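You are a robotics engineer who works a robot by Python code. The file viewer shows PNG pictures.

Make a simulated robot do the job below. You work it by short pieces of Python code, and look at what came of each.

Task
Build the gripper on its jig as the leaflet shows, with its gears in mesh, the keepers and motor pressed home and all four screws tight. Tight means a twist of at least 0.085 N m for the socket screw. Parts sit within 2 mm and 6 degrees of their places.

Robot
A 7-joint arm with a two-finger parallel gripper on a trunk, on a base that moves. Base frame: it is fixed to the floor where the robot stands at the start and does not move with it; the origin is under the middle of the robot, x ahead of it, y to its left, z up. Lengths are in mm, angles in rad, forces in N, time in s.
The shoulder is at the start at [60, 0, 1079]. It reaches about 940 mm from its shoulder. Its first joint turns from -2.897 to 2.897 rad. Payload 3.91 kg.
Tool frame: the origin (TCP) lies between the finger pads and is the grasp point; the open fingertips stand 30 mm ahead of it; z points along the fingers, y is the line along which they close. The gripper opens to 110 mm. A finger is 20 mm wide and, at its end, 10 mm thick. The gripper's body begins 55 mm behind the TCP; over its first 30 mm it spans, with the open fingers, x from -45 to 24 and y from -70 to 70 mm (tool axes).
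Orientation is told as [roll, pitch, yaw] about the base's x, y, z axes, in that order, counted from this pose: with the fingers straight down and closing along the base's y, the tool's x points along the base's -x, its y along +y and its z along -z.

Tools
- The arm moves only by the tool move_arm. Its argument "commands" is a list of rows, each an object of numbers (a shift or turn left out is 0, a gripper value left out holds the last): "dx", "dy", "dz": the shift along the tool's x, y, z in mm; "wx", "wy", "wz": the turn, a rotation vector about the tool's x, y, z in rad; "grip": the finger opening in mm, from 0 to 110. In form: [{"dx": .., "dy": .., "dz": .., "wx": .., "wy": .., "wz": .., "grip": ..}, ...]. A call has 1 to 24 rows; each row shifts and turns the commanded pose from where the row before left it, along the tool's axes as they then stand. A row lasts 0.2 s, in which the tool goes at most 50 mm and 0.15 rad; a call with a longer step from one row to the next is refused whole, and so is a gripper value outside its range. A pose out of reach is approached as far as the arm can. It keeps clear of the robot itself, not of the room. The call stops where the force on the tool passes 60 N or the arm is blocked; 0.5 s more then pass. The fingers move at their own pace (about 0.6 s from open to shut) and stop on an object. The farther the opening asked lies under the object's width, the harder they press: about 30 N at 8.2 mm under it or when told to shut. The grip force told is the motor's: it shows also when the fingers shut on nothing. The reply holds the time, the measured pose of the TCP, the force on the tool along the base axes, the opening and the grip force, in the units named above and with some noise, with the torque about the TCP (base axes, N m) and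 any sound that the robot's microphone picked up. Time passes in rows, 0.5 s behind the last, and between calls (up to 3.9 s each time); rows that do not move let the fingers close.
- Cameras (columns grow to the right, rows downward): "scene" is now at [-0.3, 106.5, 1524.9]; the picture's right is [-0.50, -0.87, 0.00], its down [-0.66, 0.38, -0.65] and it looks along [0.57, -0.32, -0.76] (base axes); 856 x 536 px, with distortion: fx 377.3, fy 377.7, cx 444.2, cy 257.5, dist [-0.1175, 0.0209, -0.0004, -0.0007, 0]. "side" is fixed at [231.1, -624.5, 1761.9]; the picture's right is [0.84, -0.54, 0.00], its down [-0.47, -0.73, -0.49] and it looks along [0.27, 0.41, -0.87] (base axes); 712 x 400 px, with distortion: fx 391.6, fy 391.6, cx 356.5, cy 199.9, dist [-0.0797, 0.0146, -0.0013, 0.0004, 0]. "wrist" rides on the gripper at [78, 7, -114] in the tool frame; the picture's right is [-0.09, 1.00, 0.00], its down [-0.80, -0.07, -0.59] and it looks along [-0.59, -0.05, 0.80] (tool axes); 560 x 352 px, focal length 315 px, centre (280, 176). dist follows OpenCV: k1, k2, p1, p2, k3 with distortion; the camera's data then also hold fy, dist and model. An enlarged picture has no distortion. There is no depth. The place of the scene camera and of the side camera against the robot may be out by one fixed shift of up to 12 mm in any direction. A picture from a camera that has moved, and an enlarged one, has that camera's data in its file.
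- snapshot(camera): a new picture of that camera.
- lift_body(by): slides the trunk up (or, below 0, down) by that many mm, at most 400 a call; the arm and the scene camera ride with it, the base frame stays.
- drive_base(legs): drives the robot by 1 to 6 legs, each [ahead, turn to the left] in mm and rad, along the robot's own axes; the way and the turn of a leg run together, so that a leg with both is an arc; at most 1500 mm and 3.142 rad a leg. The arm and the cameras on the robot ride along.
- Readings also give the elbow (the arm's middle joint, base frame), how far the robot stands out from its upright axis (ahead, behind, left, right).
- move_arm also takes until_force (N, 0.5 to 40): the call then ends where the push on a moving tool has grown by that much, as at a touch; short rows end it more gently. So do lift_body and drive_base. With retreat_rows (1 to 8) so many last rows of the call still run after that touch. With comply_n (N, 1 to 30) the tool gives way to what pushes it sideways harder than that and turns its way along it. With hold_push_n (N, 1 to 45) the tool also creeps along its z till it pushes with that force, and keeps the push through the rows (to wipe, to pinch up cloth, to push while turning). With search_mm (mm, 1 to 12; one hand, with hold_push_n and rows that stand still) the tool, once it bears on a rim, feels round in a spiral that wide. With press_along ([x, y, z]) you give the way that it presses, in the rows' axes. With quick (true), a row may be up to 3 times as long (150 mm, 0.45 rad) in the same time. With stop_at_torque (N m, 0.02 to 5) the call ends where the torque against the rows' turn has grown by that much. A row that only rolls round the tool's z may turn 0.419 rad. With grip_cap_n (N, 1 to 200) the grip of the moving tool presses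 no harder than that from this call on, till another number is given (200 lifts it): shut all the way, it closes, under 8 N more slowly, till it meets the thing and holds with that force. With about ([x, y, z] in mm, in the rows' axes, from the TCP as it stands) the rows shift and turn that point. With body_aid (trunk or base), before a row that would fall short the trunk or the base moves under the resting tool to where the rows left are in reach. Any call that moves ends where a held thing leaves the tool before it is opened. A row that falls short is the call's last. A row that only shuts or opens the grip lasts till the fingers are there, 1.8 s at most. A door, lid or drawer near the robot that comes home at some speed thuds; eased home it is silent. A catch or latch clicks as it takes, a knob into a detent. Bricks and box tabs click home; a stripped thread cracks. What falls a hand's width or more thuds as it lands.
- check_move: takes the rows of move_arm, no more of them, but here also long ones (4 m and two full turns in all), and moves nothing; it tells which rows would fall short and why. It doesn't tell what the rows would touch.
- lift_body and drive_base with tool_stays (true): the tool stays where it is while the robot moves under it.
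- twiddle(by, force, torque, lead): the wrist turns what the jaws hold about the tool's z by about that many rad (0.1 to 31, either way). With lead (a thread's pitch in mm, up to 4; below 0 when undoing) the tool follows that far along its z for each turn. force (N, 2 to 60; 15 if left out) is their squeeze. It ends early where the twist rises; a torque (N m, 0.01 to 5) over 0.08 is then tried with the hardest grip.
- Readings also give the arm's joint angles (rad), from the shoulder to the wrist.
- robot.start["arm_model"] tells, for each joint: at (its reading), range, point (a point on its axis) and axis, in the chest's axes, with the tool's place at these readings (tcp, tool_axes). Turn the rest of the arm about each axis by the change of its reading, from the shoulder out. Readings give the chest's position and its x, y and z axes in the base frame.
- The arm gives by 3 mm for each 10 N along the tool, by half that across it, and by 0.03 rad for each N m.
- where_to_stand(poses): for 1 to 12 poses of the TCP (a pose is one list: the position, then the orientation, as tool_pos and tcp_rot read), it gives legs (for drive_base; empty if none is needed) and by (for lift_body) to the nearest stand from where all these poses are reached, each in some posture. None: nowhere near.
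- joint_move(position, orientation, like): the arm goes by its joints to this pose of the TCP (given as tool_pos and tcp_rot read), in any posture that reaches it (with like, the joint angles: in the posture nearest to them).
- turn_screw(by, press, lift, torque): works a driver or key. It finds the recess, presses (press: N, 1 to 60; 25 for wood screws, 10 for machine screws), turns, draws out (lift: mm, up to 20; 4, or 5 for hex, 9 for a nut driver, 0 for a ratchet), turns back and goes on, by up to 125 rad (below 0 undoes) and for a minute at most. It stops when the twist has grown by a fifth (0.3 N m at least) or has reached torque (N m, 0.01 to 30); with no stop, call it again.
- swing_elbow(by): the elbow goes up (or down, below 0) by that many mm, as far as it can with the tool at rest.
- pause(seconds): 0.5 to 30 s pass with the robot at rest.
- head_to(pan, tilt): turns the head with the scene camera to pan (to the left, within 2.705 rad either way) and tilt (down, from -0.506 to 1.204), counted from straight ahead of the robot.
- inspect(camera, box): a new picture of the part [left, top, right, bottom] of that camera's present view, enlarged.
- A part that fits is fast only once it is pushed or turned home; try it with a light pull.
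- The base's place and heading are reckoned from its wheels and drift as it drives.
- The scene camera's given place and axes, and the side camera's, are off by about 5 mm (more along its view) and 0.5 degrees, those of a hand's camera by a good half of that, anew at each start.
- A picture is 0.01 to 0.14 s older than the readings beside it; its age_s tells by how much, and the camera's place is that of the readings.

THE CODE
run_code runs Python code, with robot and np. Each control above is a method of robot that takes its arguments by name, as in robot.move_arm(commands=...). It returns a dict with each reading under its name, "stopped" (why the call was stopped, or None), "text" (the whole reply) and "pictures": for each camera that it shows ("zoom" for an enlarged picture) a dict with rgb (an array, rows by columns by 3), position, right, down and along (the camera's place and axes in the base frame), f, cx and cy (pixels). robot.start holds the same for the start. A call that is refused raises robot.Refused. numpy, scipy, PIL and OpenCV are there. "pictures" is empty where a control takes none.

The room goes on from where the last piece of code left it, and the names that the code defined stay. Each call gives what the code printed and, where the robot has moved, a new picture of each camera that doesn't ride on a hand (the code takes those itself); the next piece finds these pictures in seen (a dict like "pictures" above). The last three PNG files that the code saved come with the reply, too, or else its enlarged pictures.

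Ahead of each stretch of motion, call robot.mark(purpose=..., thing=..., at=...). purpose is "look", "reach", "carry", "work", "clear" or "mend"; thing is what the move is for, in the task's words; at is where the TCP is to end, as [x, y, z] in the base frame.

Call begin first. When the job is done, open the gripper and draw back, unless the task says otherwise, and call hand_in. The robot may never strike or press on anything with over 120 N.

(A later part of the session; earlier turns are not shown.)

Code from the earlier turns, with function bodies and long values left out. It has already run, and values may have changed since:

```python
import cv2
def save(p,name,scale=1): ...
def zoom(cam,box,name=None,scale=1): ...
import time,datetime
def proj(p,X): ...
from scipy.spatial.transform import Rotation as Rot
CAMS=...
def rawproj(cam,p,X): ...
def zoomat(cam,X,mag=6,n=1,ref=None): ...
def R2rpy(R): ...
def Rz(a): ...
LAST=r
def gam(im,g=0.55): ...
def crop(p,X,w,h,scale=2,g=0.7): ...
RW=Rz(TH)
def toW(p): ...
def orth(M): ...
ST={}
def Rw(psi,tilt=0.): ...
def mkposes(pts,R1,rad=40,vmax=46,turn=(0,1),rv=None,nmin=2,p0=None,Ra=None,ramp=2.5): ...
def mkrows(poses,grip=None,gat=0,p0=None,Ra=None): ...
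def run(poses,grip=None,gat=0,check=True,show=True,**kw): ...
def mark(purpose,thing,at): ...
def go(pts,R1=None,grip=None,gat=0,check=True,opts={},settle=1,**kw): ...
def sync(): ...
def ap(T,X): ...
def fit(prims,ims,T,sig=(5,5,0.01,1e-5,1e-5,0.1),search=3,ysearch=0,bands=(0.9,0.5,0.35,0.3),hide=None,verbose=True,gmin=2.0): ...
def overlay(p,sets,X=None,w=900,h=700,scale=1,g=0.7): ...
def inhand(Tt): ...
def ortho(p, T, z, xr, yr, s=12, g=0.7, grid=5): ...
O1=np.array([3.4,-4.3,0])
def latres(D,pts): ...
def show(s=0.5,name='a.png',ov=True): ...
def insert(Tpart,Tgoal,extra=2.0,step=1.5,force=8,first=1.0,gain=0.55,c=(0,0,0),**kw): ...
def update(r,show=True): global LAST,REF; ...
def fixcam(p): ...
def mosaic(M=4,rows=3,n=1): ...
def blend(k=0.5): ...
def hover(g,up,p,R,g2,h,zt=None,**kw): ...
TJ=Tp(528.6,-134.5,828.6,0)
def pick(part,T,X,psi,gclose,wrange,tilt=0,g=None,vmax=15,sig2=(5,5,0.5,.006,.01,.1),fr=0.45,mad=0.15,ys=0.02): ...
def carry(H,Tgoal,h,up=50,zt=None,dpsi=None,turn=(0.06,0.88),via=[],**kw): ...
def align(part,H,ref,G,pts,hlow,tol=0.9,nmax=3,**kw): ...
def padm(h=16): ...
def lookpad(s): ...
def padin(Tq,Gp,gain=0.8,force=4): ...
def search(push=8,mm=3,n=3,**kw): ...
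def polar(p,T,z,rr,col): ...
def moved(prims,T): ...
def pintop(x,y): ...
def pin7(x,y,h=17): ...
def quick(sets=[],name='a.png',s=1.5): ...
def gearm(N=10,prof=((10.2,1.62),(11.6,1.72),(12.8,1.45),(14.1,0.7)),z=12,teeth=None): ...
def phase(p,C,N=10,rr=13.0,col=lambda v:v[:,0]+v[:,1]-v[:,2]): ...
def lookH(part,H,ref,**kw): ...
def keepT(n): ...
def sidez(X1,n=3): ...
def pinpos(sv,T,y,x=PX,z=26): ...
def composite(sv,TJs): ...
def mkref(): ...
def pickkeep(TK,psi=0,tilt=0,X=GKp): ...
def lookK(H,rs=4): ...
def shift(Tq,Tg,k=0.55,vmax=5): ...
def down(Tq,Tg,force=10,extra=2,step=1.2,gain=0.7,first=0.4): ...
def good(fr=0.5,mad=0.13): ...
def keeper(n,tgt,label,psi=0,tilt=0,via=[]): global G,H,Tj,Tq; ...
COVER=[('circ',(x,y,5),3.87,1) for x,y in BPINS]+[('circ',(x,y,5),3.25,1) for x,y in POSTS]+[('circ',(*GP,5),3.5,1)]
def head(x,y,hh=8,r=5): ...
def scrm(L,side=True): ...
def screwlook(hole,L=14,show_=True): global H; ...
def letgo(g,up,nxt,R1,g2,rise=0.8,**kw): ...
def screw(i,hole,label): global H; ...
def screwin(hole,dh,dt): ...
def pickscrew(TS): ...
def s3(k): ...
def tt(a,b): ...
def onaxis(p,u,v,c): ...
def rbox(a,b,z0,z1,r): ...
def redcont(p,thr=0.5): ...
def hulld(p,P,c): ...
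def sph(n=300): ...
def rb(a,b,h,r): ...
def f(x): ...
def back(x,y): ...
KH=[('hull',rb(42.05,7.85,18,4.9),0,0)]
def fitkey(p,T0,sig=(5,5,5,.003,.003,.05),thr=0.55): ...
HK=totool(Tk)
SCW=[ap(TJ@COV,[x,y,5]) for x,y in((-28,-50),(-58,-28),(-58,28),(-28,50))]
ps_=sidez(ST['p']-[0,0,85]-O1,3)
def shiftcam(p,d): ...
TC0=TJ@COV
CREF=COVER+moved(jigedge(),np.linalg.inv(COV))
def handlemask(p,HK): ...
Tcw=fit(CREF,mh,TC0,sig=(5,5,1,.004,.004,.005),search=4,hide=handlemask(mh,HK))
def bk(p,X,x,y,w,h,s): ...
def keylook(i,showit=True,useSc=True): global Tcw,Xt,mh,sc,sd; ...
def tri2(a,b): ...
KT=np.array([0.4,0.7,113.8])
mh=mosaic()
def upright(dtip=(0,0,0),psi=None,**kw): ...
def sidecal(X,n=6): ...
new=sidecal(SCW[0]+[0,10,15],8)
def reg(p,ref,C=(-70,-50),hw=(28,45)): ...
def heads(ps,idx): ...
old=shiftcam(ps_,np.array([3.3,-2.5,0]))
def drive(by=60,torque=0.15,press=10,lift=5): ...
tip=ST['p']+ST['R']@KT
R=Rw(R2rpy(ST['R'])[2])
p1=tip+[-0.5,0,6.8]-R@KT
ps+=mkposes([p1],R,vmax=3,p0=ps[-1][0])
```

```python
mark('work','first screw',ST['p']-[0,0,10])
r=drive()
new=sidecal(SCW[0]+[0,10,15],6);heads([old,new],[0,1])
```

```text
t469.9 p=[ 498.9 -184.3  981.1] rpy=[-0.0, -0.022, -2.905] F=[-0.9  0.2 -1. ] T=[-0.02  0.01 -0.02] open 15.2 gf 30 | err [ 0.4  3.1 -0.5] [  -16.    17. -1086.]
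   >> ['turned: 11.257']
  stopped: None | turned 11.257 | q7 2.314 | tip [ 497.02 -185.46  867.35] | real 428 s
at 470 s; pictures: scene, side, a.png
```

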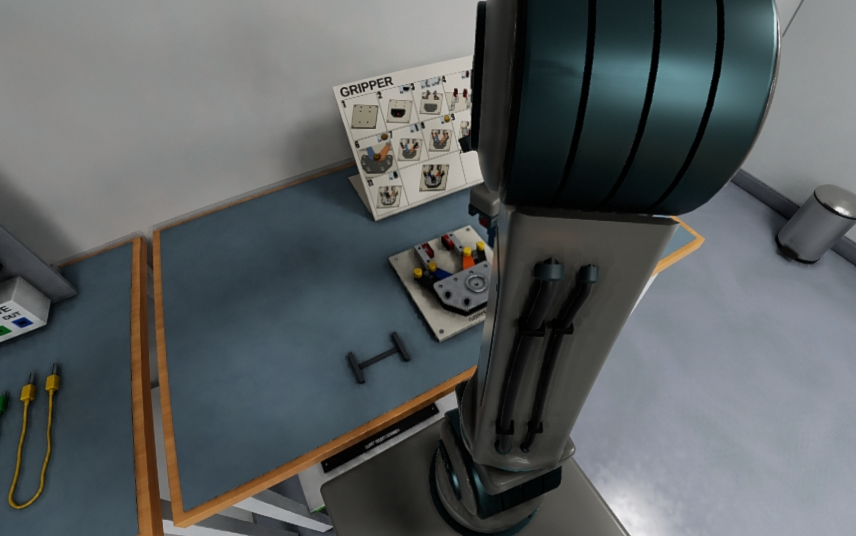

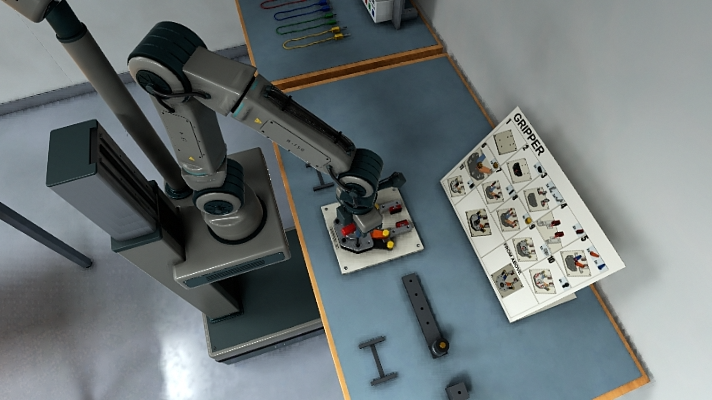

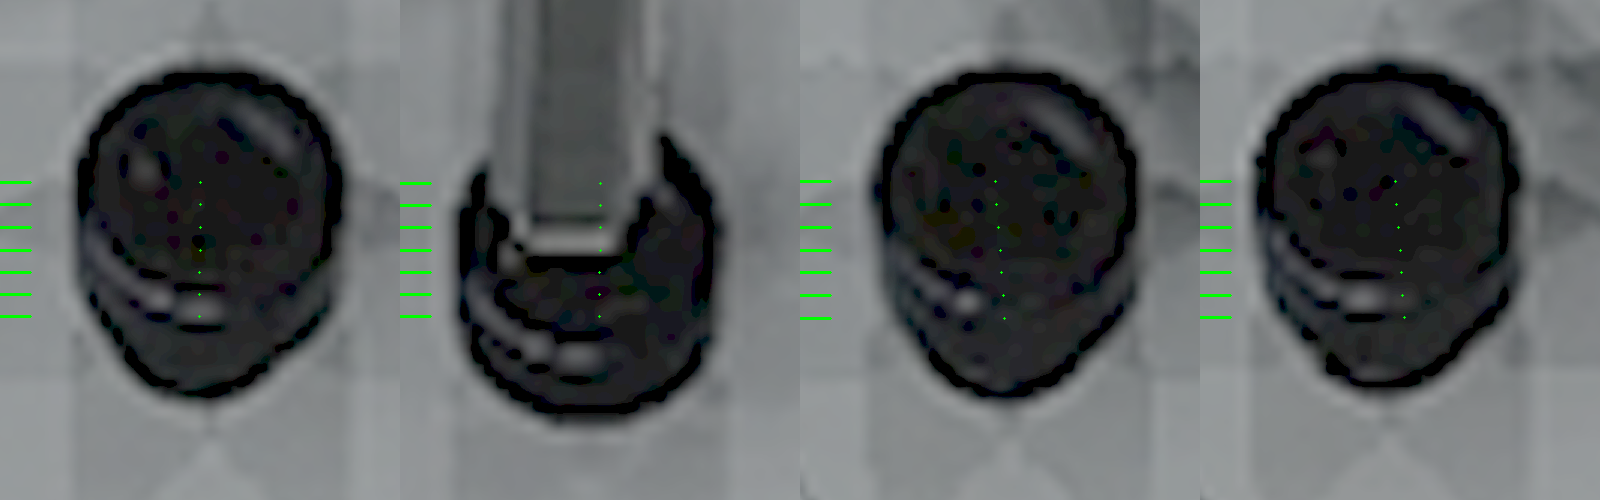

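```python
upright([0.2,0.3,0.0]);print('tip',ST['p']+ST['R']@KT)
r=drive()
new=sidecal(SCW[0]+[0,10,15],6);heads([old,new],[0,1])
```

```text
t470.9 p=[ 497.  -184.5  981.2] rpy=[0.002, 0.004, -2.898] F=[ 0.2 -0.3 -0.3] T=[-0.01  0.01  0.  ] open 15.2 gf 30 | err [0.4 0.1 0. ] [-1. -4.  6.]
tip [ 498.07 -185.19  867.39]
t522.6 p=[ 499.6 -184.   971.4] rpy=[-0.008, -0.023, -0.613] F=[-0.3  0.3  1.5] T=[ 0.03 -0.   -0.01] open 15.2 gf 30 | err [ 3.   0.6 -9.8] [ -26.   16. 2292.]
   >> ['turned: 1.396', 'stopped: the twist has grown']
  stopped: the twist has grown | turned 1.396 | q7 0.016 | tip [ 501.25 -185.45  857.59] | real 457 s
at 523 s; pictures: scene, side, a.png
```

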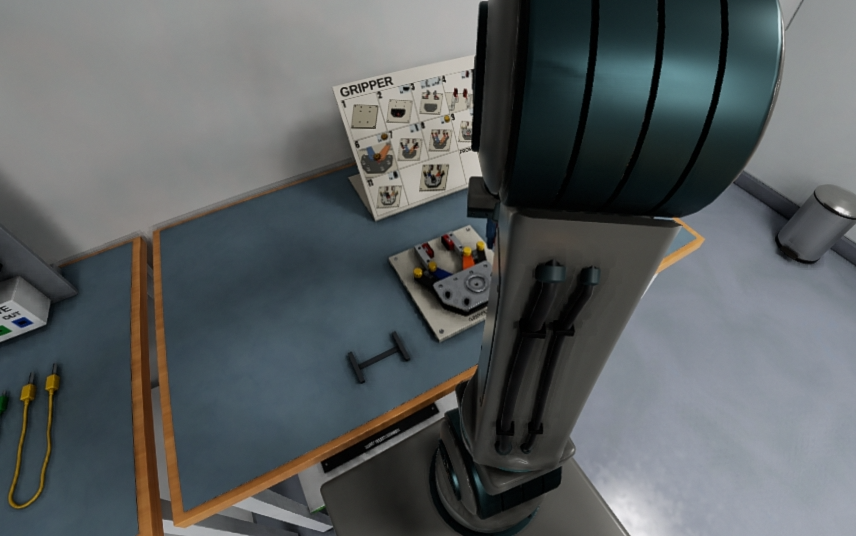

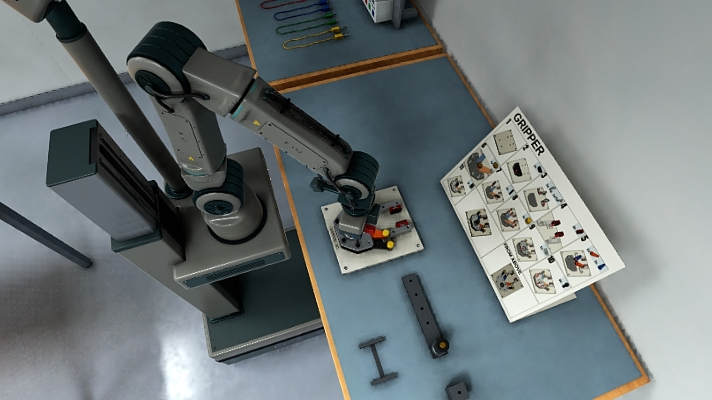

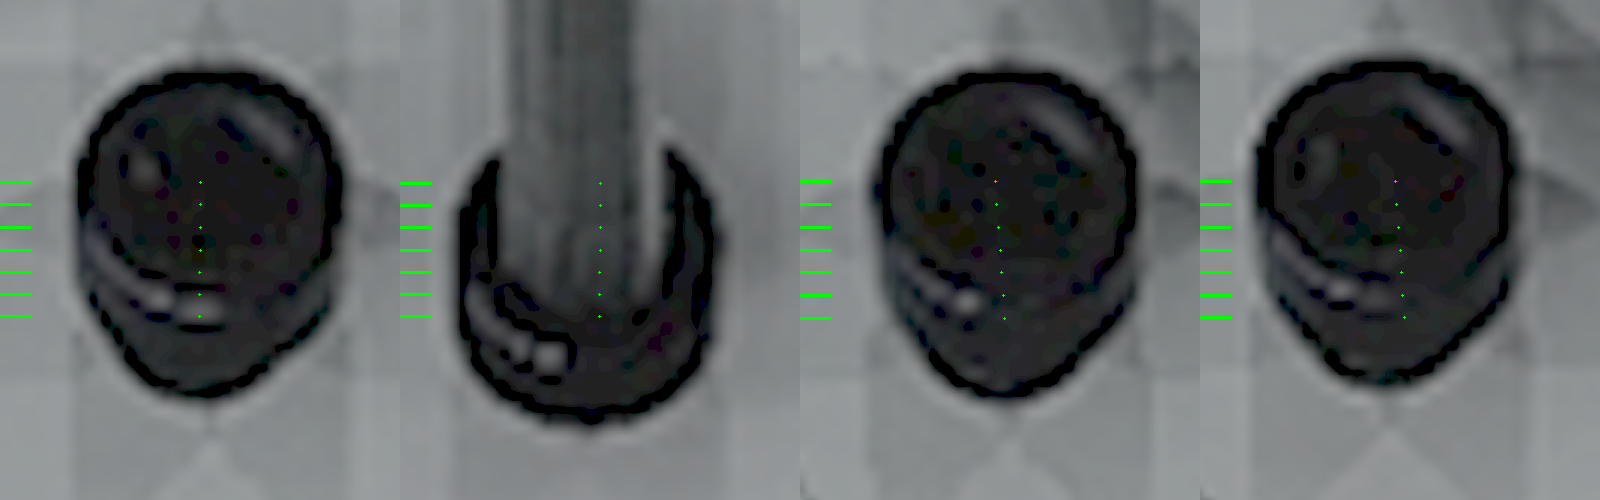

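```python
def twist(lim=0.12,step=0.03,n=24,**kw):
    a0=LAST['joint angles'][6];T0_=(ST['R'].T@RW@np.array(LAST['ft_torque']))
    r=robot.move_arm(commands=[dict(wz=step)]*n,stop_at_torque=lim,about=[float(v) for v in KT],**kw);update(r);sync()
    Tt_=ST['R'].T@RW@np.array(r['ft_torque']);print('  turned %.3f'%(r['joint angles'][6]-a0),'torque about tool z before %.3f now %.3f'%(T0_[2],Tt_[2]),'| stopped',r['stopped']);return r
r=twist()
print(r['text'])
```

```text
t523.9 p=[ 499.7 -183.8  970.9] rpy=[-0.009, -0.021, -0.689] F=[ 0.1 -0.4  0.2] T=[-0.04 -0.    0.01] open 15.2 gf 30 | err [ 0.1  0.2 -0.5] [  0.   1. -76.]
   >> ['stopped in row 5: the torque grew by the amount asked; the commanded pose is now the measured one']
  turned 0.080 torque about tool z before 0.010 now -0.010 | stopped stopped in row 5: the torque grew by the amount asked; the commanded pose is now the measured one
t: 523.9
tool_pos: [438.0, -303.2, 970.7]
tcp_rot: [-0.008, -0.021, -0.942]
ft_force: [0.0, -0.4, 0.2]
ft_torque: [-0.04, 0.01, 0.01]
opening: 15.2
grasp_force: 30.1
joint angles: [0.183, 0.009, -0.429, 2.224, -0.009, 0.89, 0.096]
elbow: [239.6, -72.5, 1360.0]
joints allow a turn about the tool's z of: [2.793, -2.967]
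trunk travel left (down, up): [-426.0, 184.0]
robot x, y, heading: [155.8, -29.8, -0.238]
stands out: [398.0, 250.0, 258.0, 258.0]
chest position: [154.3, -28.6, 982.1]
chest axes: [[0.971, -0.239, 0.0], [0.239, 0.971, 0.0], [0.0, 0.0, 1.0]]
head pan, tilt: [-0.518, 0.86]
stopped in row 5: the torque grew by the amount asked; the commanded pose is now the measured one
at 524 s; pictures: scene, side
```

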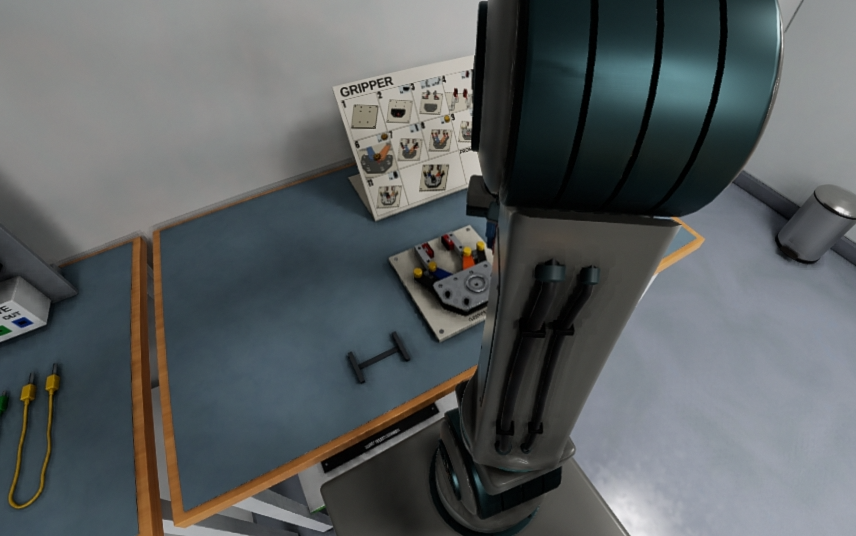

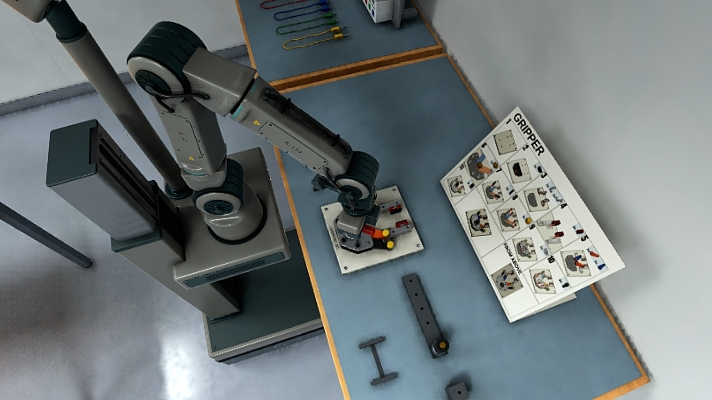

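```python
KTr=np.array([2.25,-0.2,113.8]);ROFF=np.array([-1.8,-1.1,0.])
def nextscrew(i,psi,name,ztip=870.5,off=(0.3,0,0)):
    sync();R=Rw(psi);tip0=ST['p']+ST['R']@KTr;goal=np.r_[(SCW[i]+ROFF+off)[:2],ztip]
    mark('carry','T-handle hex key to the '+name,goal-R@KTr)
    ax=-ST['R'][:,2];ps=[(ST['p']+ax*z,ST['R']) for z in (1.5,4.5)]
    dpsi=psi-R2rpy(ST['R'])[2]
    pm=mkposes([tip0+[0,0,20],goal+[0,0,7],goal],R,rad=[6,5],vmax=12,turn=(0.1,0.9),rv=[0,0,dpsi],p0=tip0+ax*4.5,ramp=1.5)
    ps+=[(p-Rr@KTr,Rr) for p,Rr in pm];print(len(ps),'rows')
    r=run(ps+[ps[-1]]);print('raw tip - goal',ST['p']+ST['R']@KTr-goal);return r
r=nextscrew(1,1.2,'second screw')
d=keylook(1)
new=sidecal(SCW[0]+[0,10,15],6);save(gam(new['rgb'],0.55),'b.png',1.6);save(overlay(mh,[(CREF,Tcw)],None,1400,660,0.625),'c.png')
```

```text
18 rows
t527.8 p=[ 470.  -161.8  983.8] rpy=[0.001, -0.002, 1.202] F=[ 0.4 -1.1 -1.7] T=[-0.03 -0.02 -0.01] open 15.2 gf 30 | err [ 0.1 -0.5 -0.5] [ 2. -0.  2.]
raw tip - goal [ 0.07 -0.23 -0.54]
  wrist: n 150 mad 0.03 cover off [-0.8   0.6   0.14] [ 1. -6. 10.] tip - hole [-0.78  0.14 15.94]
   side [-0.01 -0.73  0.  ] 249
   scene [-1.13  1.81  0.  ] 283
at 528 s; pictures: scene, side, a.png, b.png, c.png
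```

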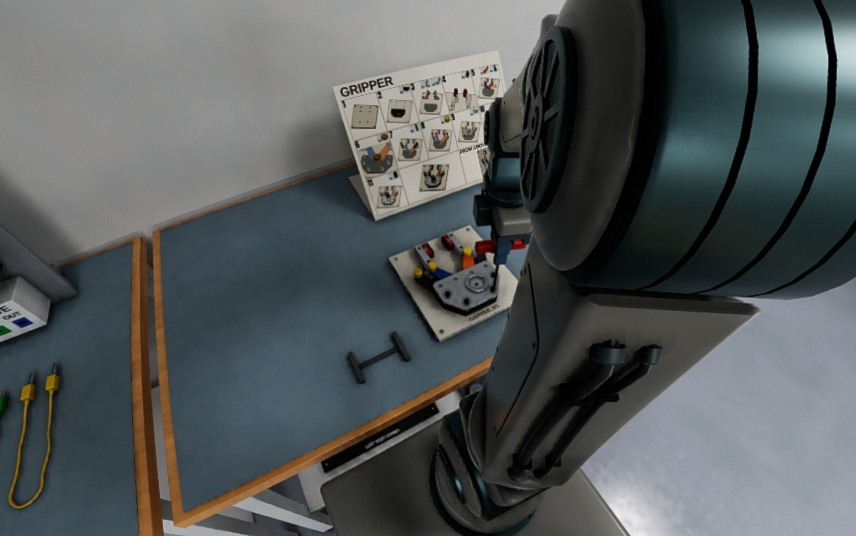

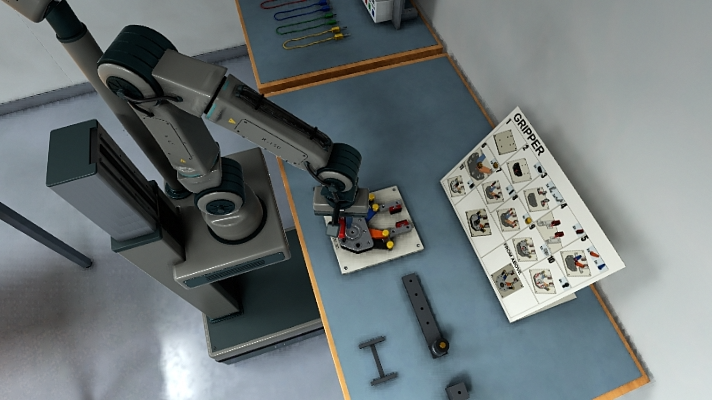

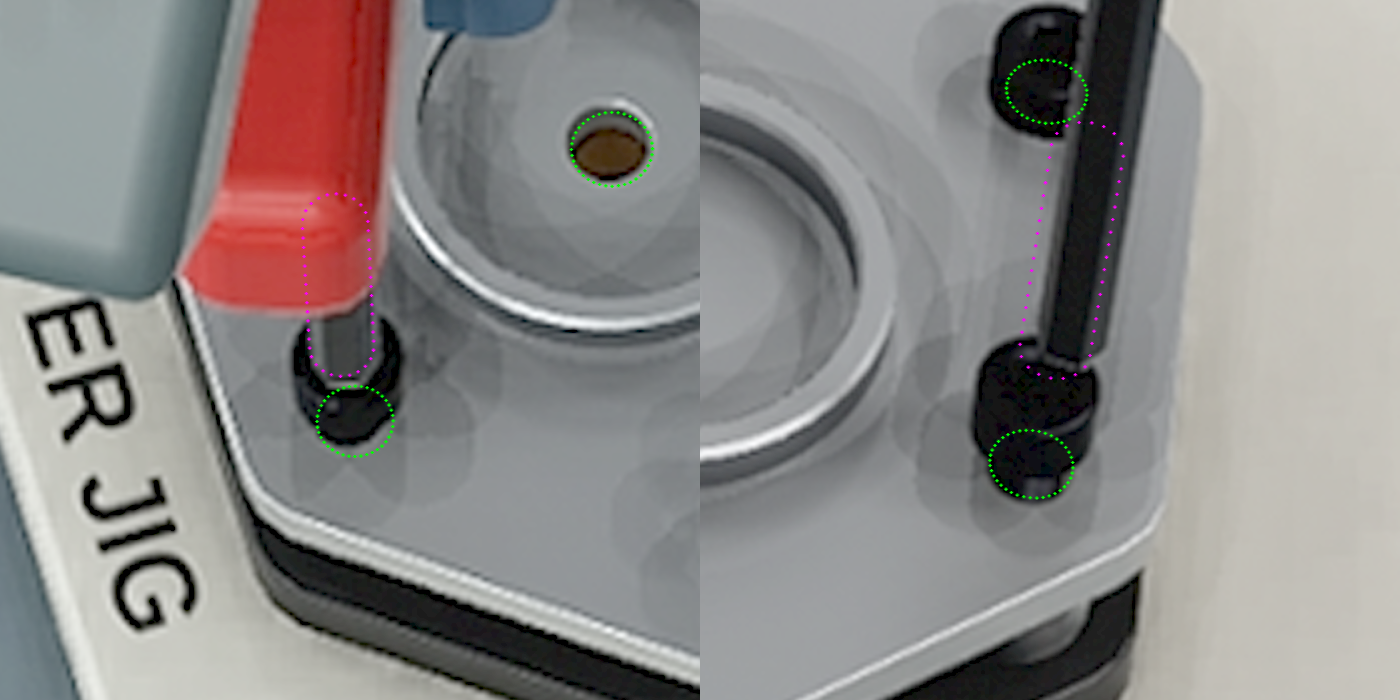

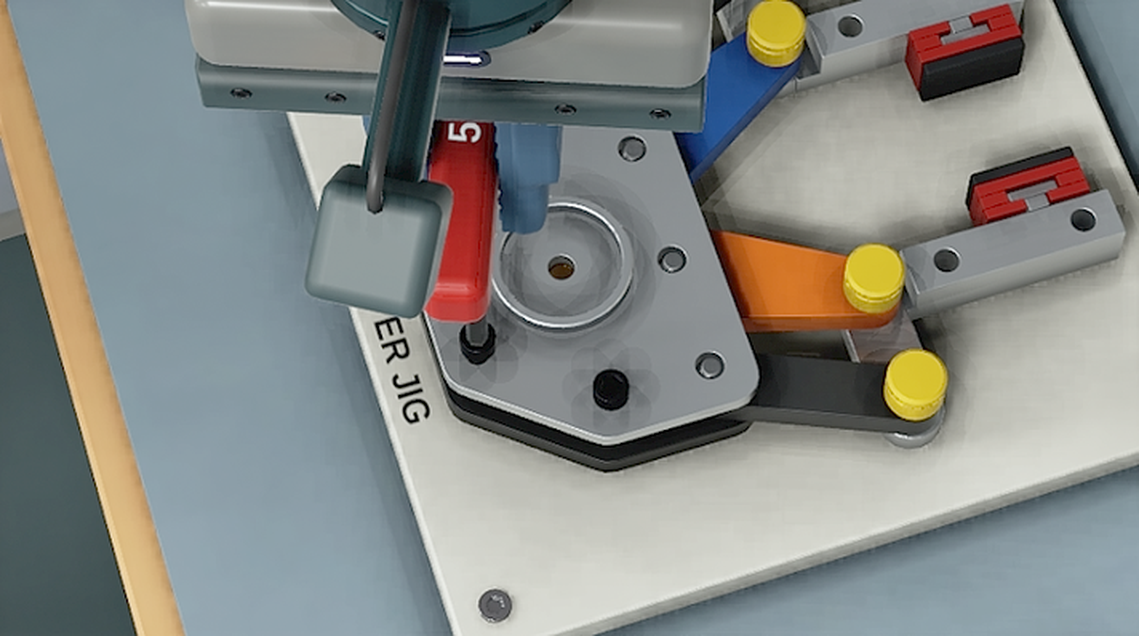

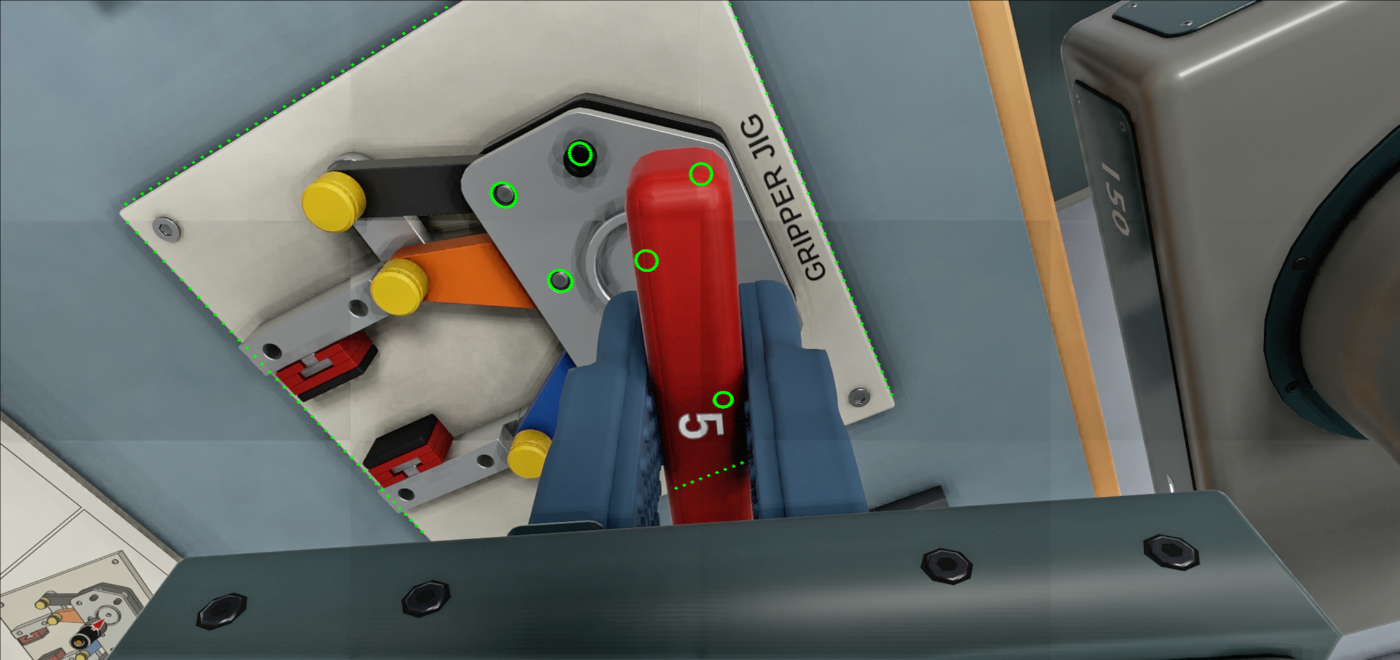

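```python
Xtip,e1=tri2((343,358),(1067,345));Xh,e2=tri2((347,361),(1037,379))
print(Xtip,e1,Xh,e2,'head - hole',Xh-SCW[1],'tip-head',Xtip-Xh)
```

```text
[ 469.99 -163.33  870.26] [np.float64(0.03917813175807113), np.float64(0.039178131758132465)] [ 470.79 -161.73  865.8 ] [np.float64(0.15785686044981223), np.float64(0.15785686044973074)] head - hole [-0.04  0.67 11.55] tip-head [-0.8  -1.59  4.45]
at 528 s; pictures: none, as the robot has not moved
```

```python
blend(0.5);p0_=ST['p'].copy()
r=go([ST['cp']+[0.7,1.2,0.3]],Rw(1.2),vmax=3,check=False);print('moved',ST['p']-p0_)
d=keylook(1)
```

```text
t528.5 p=[ 470.2 -161.3  985.2] rpy=[0.0, -0.002, 1.199] F=[ 0.5  1.1 -0.5] T=[ 0.01  0.02 -0.03] open 15.2 gf 30 | err [-0.5 -1.   0.9] [ 2. -1. -1.]
moved [0.18 0.48 1.42]
  wrist: n 164 mad 0.04 cover off [-0.81  0.74 -0.31] [10.  2. 10.] tip - hole [-0.53  0.55 17.63]
   side [ 0.   -0.72  0.  ] 246
   scene [-1.35  1.9   0.  ] 277
at 529 s; pictures: scene, side, n.png, a.png
```

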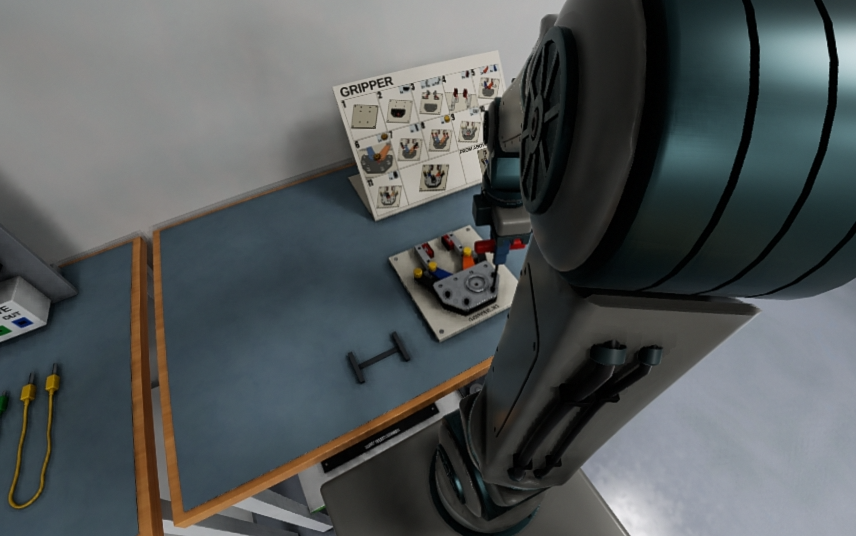

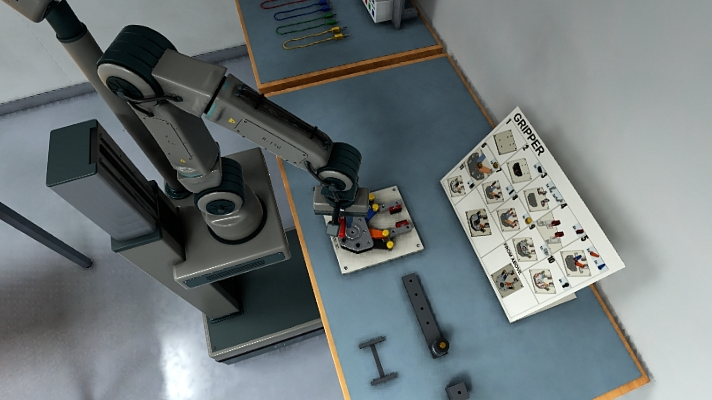

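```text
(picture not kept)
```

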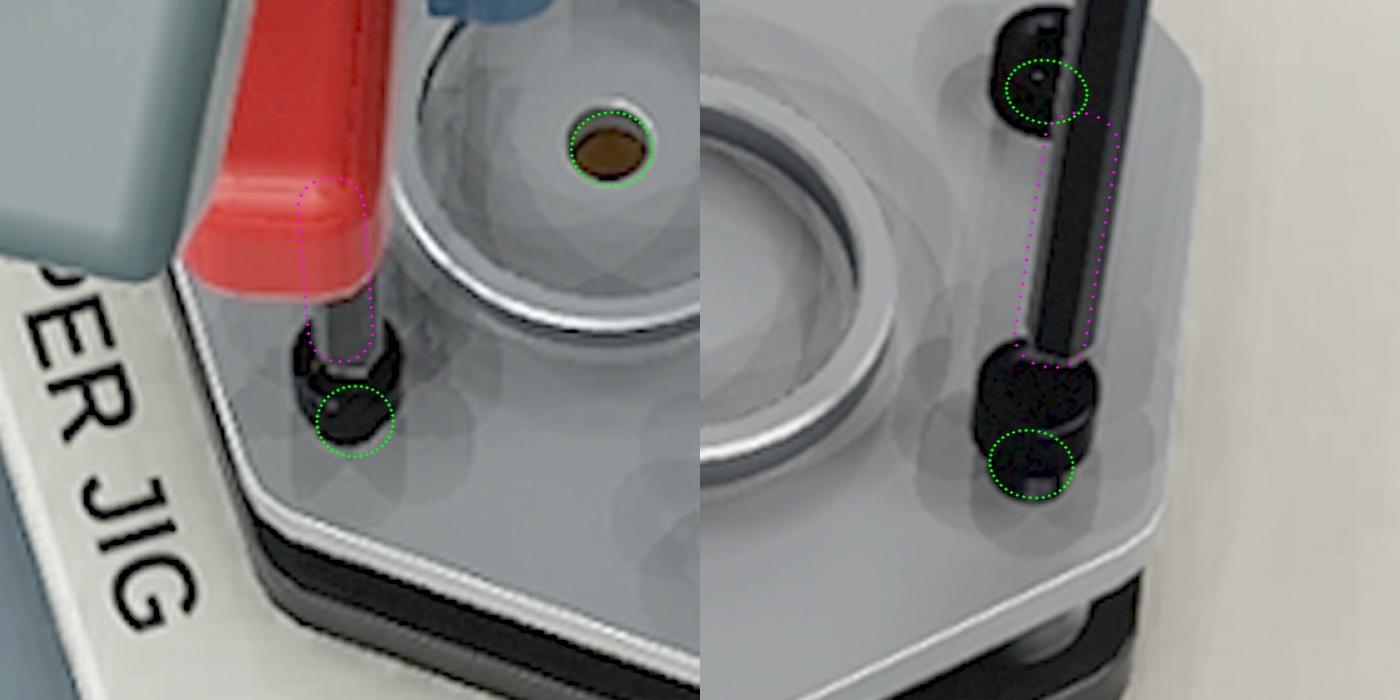

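```python
Xtip,e1=tri2((348,347),(1058,341));print('tip-head',Xtip-Xh)
mark('work','second screw',ST['p']-[0,0,13])
r=drive()
new=sidecal(SCW[1]+[0,10,15],6);heads([old,new],[0,1])
```

```text
tip-head [-0.24 -0.98  4.82]
t583.1 p=[ 467.5 -163.1  986.6] rpy=[0.002, -0.034, -2.997] F=[-0.6  1.5 -1.2] T=[ 0.01 -0.03  0.03] open 15.2 gf 30 | err [-3.2 -2.7  2.3] [  31.   27. 2086.]
   >> ['turned: 1.588']
  stopped: None | turned 1.588 | q7 2.442 | tip [ 464.15 -164.53  872.9 ] | real 345 s
at 583 s; pictures: scene, side, a.png
```

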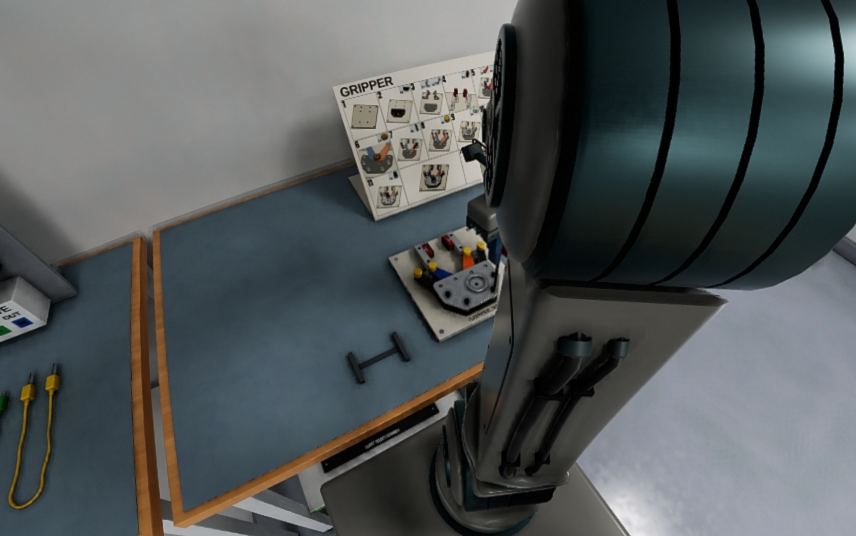

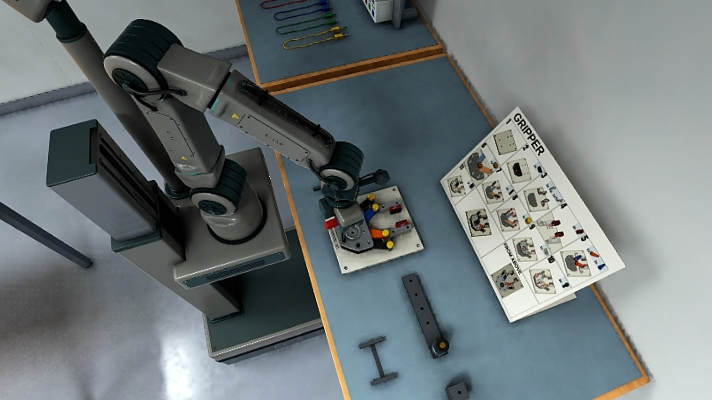

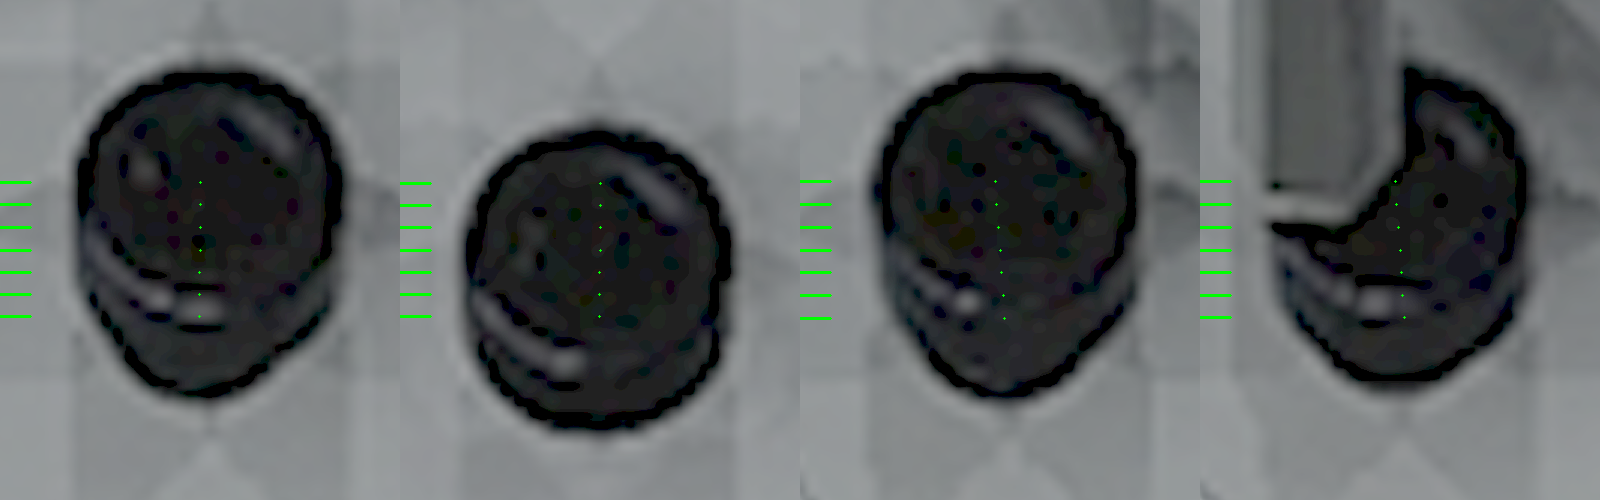

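```python
mh=mosaic();Tcw=fit(COVER,mh,TC0,sig=(5,5,.5,.002,.002,.005),search=4,hide=handlemask(mh,HK))
save(overlay(mh,[(KH,inhand(HK)),(COVER,Tcw)],None,1400,660,0.625),'b.png')
HX=[(-28,-50),(-58,-28),(-58,28),(-28,50)]
def sockets(idx,zs,n=16):
    out=[];ps=[]
    for i,z in zip(idx,zs):
        X=ap(Tcw,[*HX[i],5+z]);p=toW(zoomat('wrist',RW.T@X,6,1,REF))
        c=CAMS['wrist'];u,v=rawproj('wrist',REF,RW.T@X);w=c['W']/6;h=c['H']/6;l=np.clip(u-w/2,0,c['W']-w);t=np.clip(v-h/2,0,c['H']-h)
        ims=[zoom('wrist',[l,t,l+w,t+h]) for k in range(n)];p=fixcam(toW(ims[0]));f=np.mean([q['rgb'] for q in ims],0).astype(np.float32)
        xs=(np.arange(480)+.5)/30-8;G=np.stack(np.broadcast_arrays(X[0]+xs[None],X[1]-xs[:,None],np.array(X[2])),-1);q=(proj(p,G)-0.5).astype(np.float32)
        im=cv2.remap(f.mean(-1),q[...,0],q[...,1],cv2.INTER_CUBIC);ps.append(im);m=im[150:330,150:330];lo,hi=np.percentile(m,1),np.percentile(m,97);print(i,lo,hi)
        out.append((np.clip((im-lo)/(hi-lo+4),0,1)**0.7*255).astype(np.uint8))
    save(np.hstack(out),'a.png');return ps
so=sockets([0,2,3],[6,11.5,11.5])
```

```text
fit [ 525.64 -133.88  849.91] rpy [0.0009, 0.0006, 0.0173] n 90/160 mad 0.141 sd [0.07 0.05 0.28 1.94 1.96 1.  ]
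0 0.70660913 5.2251344
2 0.73365605 27.080006
3 0.6864172 51.08709
at 583 s; pictures: n.png, b.png, a.png
```

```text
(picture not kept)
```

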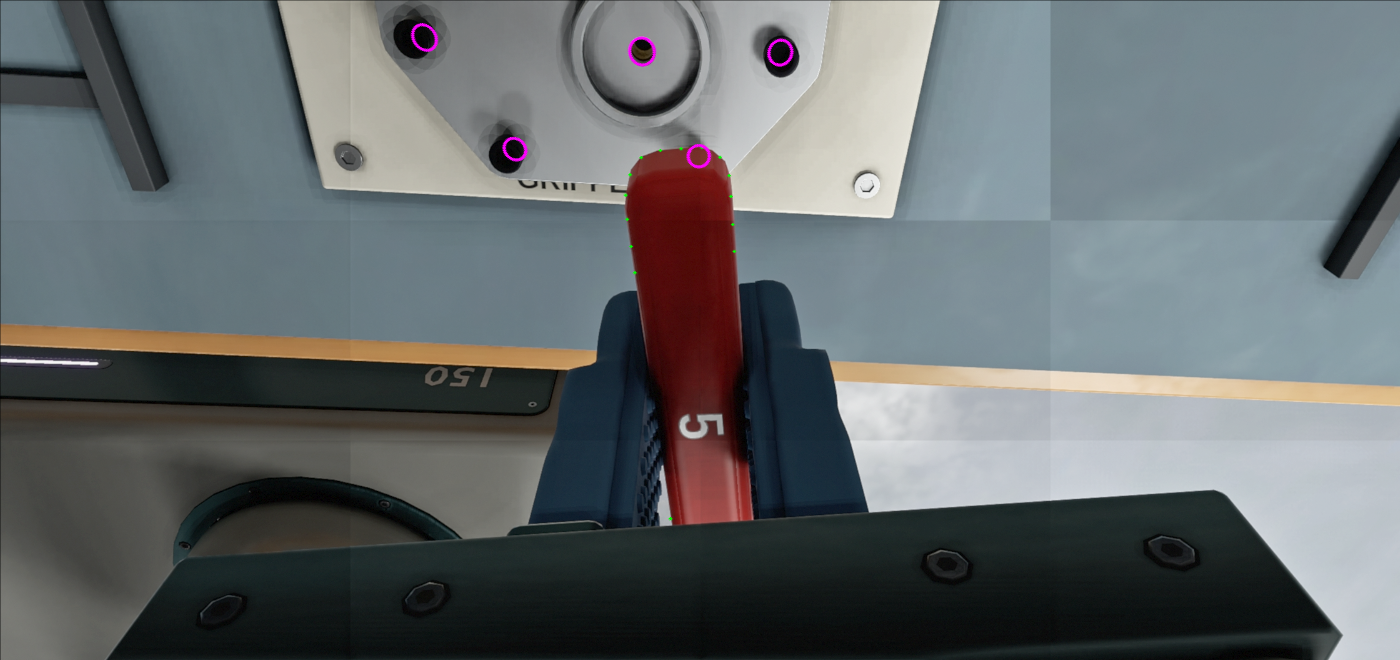

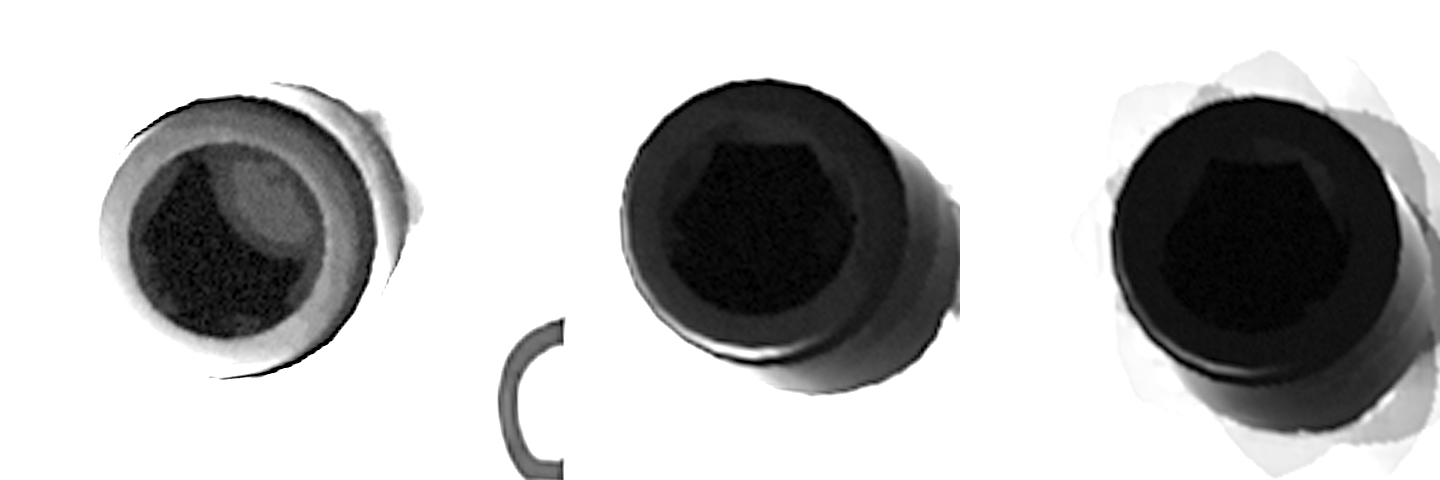

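```python
def rollposes(tip0,tip1,Ra,dpsi,step=0.40,R1=None,f0=0.0):
    # the tip goes from tip0 to tip1 while the hand rolls by dpsi about the vertical
    R1=Rw(R2rpy(Ra)[2]+dpsi) if R1 is None else R1
    rest=Rot.from_matrix((Rz(dpsi)@Ra).T@R1).as_rotvec();n=max(2,int(np.ceil(abs(dpsi)/step))+1);v=np.ones(n);v[0]=v[-1]=0.5;s=np.cumsum(v)/v.sum()
    out=[]
    for a in s:
        R=Rz(dpsi*a)@Ra@Rot.from_rotvec(rest*a).as_matrix();out.append((tip0+(tip1-tip0)*a-R@KTr,R))
    return out
sync();tip0=ST['p']+ST['R']@KTr;print(tip0,LAST['joint angles'])
goal=np.array([469.8,-162.8,868.5])
ps=rollposes(tip0,goal,ST['R'],5.236)
rows=mkrows(ps);print(len(rows),rows[3]);print(robot.check_move(commands=rows)['text'])
ps4=rollposes(tip0,goal,ST['R'],4.189);print(robot.check_move(commands=mkrows(ps4))['text'])
```

```text
[ 465.85 -163.37  872.83] [0.431, -0.091, -0.164, 2.279, -0.047, 0.977, 2.442]
15 {'dx': -0.13323497140516563, 'dy': 0.0014831382992735894, 'dz': 0.3114157111918769, 'wx': -0.009881012301078941, 'wy': 0.0029840341575108707, 'wz': -0.3738630171977167}
every row is in reach
every row is in reach
at 583 s; pictures: scene, side
```

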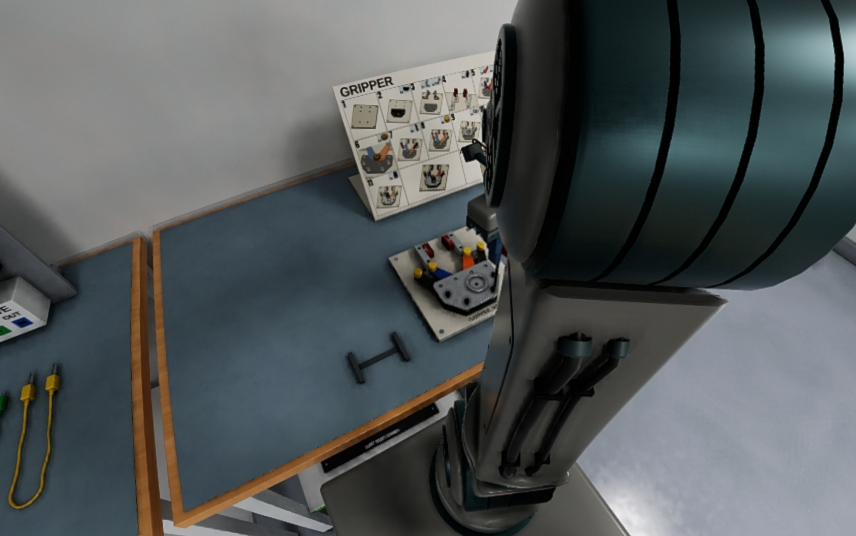

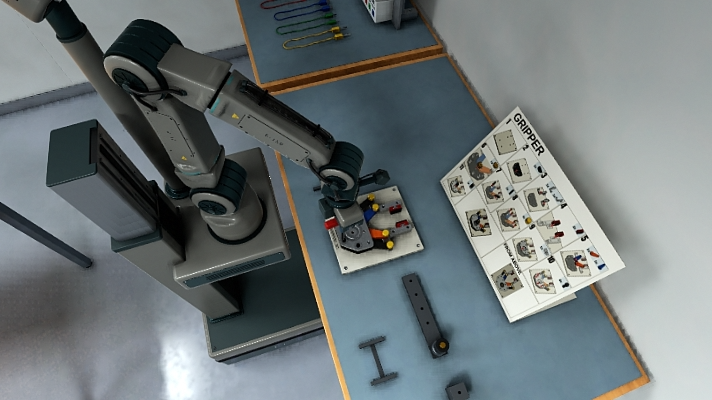

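```python
def runtip(tps,**kw):
    # tps: poses of the key's tip; the rows move that point
    cp,cR=ST['cp'].copy(),ST['cR'].copy();ST['cp']=cp+cR@KTr;rows=mkrows(tps);ST['cp']=cp
    rows=[{k:(0.0 if abs(v)<1e-7 else v) for k,v in w.items()} for w in rows]
    r=robot.move_arm(commands=rows,about=[float(v) for v in KTr],**kw);ST['cp'],ST['cR']=tps[-1][0]-tps[-1][1]@KTr,tps[-1][1];update(r);return r
def rolls(dpsi,step=0.41):
    n=max(2,int(np.ceil(abs(dpsi)/step))+1);v=np.ones(n);v[0]=v[-1]=0.5;return dpsi*np.cumsum(v)/v.sum()
def rawtip(): return ST['p']+ST['R']@KTr
mark('work','second screw',goal+[0,0,114])
psi0=R2rpy(ST['R'])[2]
tps=[(tip0+(goal-tip0)*[.5,.5,.1],orth(ST['R']+Rw(psi0+0.12))),(tip0+(goal-tip0)*[1,1,.3],Rw(psi0+0.19))]
aa=rolls(5.236-0.19);tps+=[(tip0+(goal-tip0)*[1,1,.3+.7*a/aa[-1]],Rw(psi0+0.19+a)) for a in aa]
try: r=runtip(tps+[tps[-1]])
except robot.Refused as e: print('refused',e)
print('raw tip - goal',rawtip()-goal,LAST['joint angles'])
d=keylook(1)
```

```text
t586.8 p=[ 468.  -161.2  981.4] rpy=[0.005, 0.003, 2.235] F=[-0.1  0.3 -1.1] T=[-0.01 -0.01 -0.02] open 15.2 gf 30 | err [-0.2 -0.  -0.9] [-6.  2. -4.]
raw tip - goal [-0.42 -0.68 -0.93] [0.061, -0.115, -0.515, 2.304, -0.077, 0.937, -2.751]
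  wrist: n 223 mad 0.05 cover off [-1.61 -0.13  0.23] [ 6.  4. -1.] tip - hole [-1.41 -0.62 13.  ]
   side [ 0.14 -0.87  0.  ] 258
   scene [-1.32  1.66  0.  ] 279
at 587 s; pictures: scene, side, n.png, a.png
```

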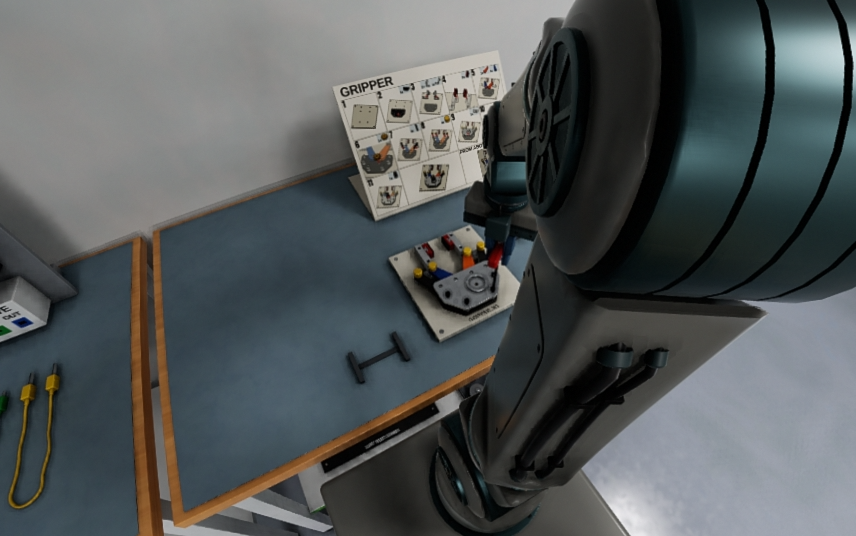

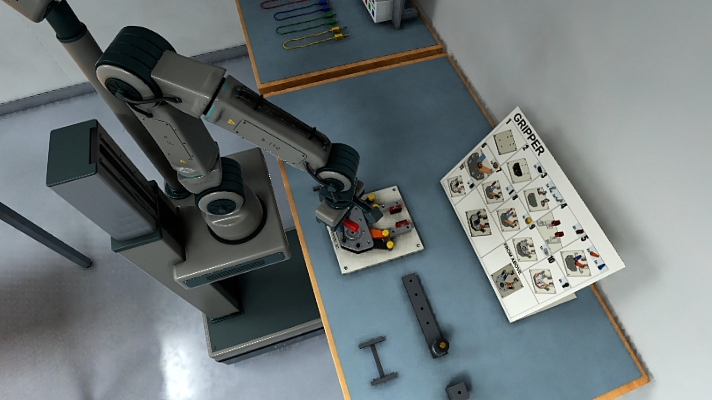

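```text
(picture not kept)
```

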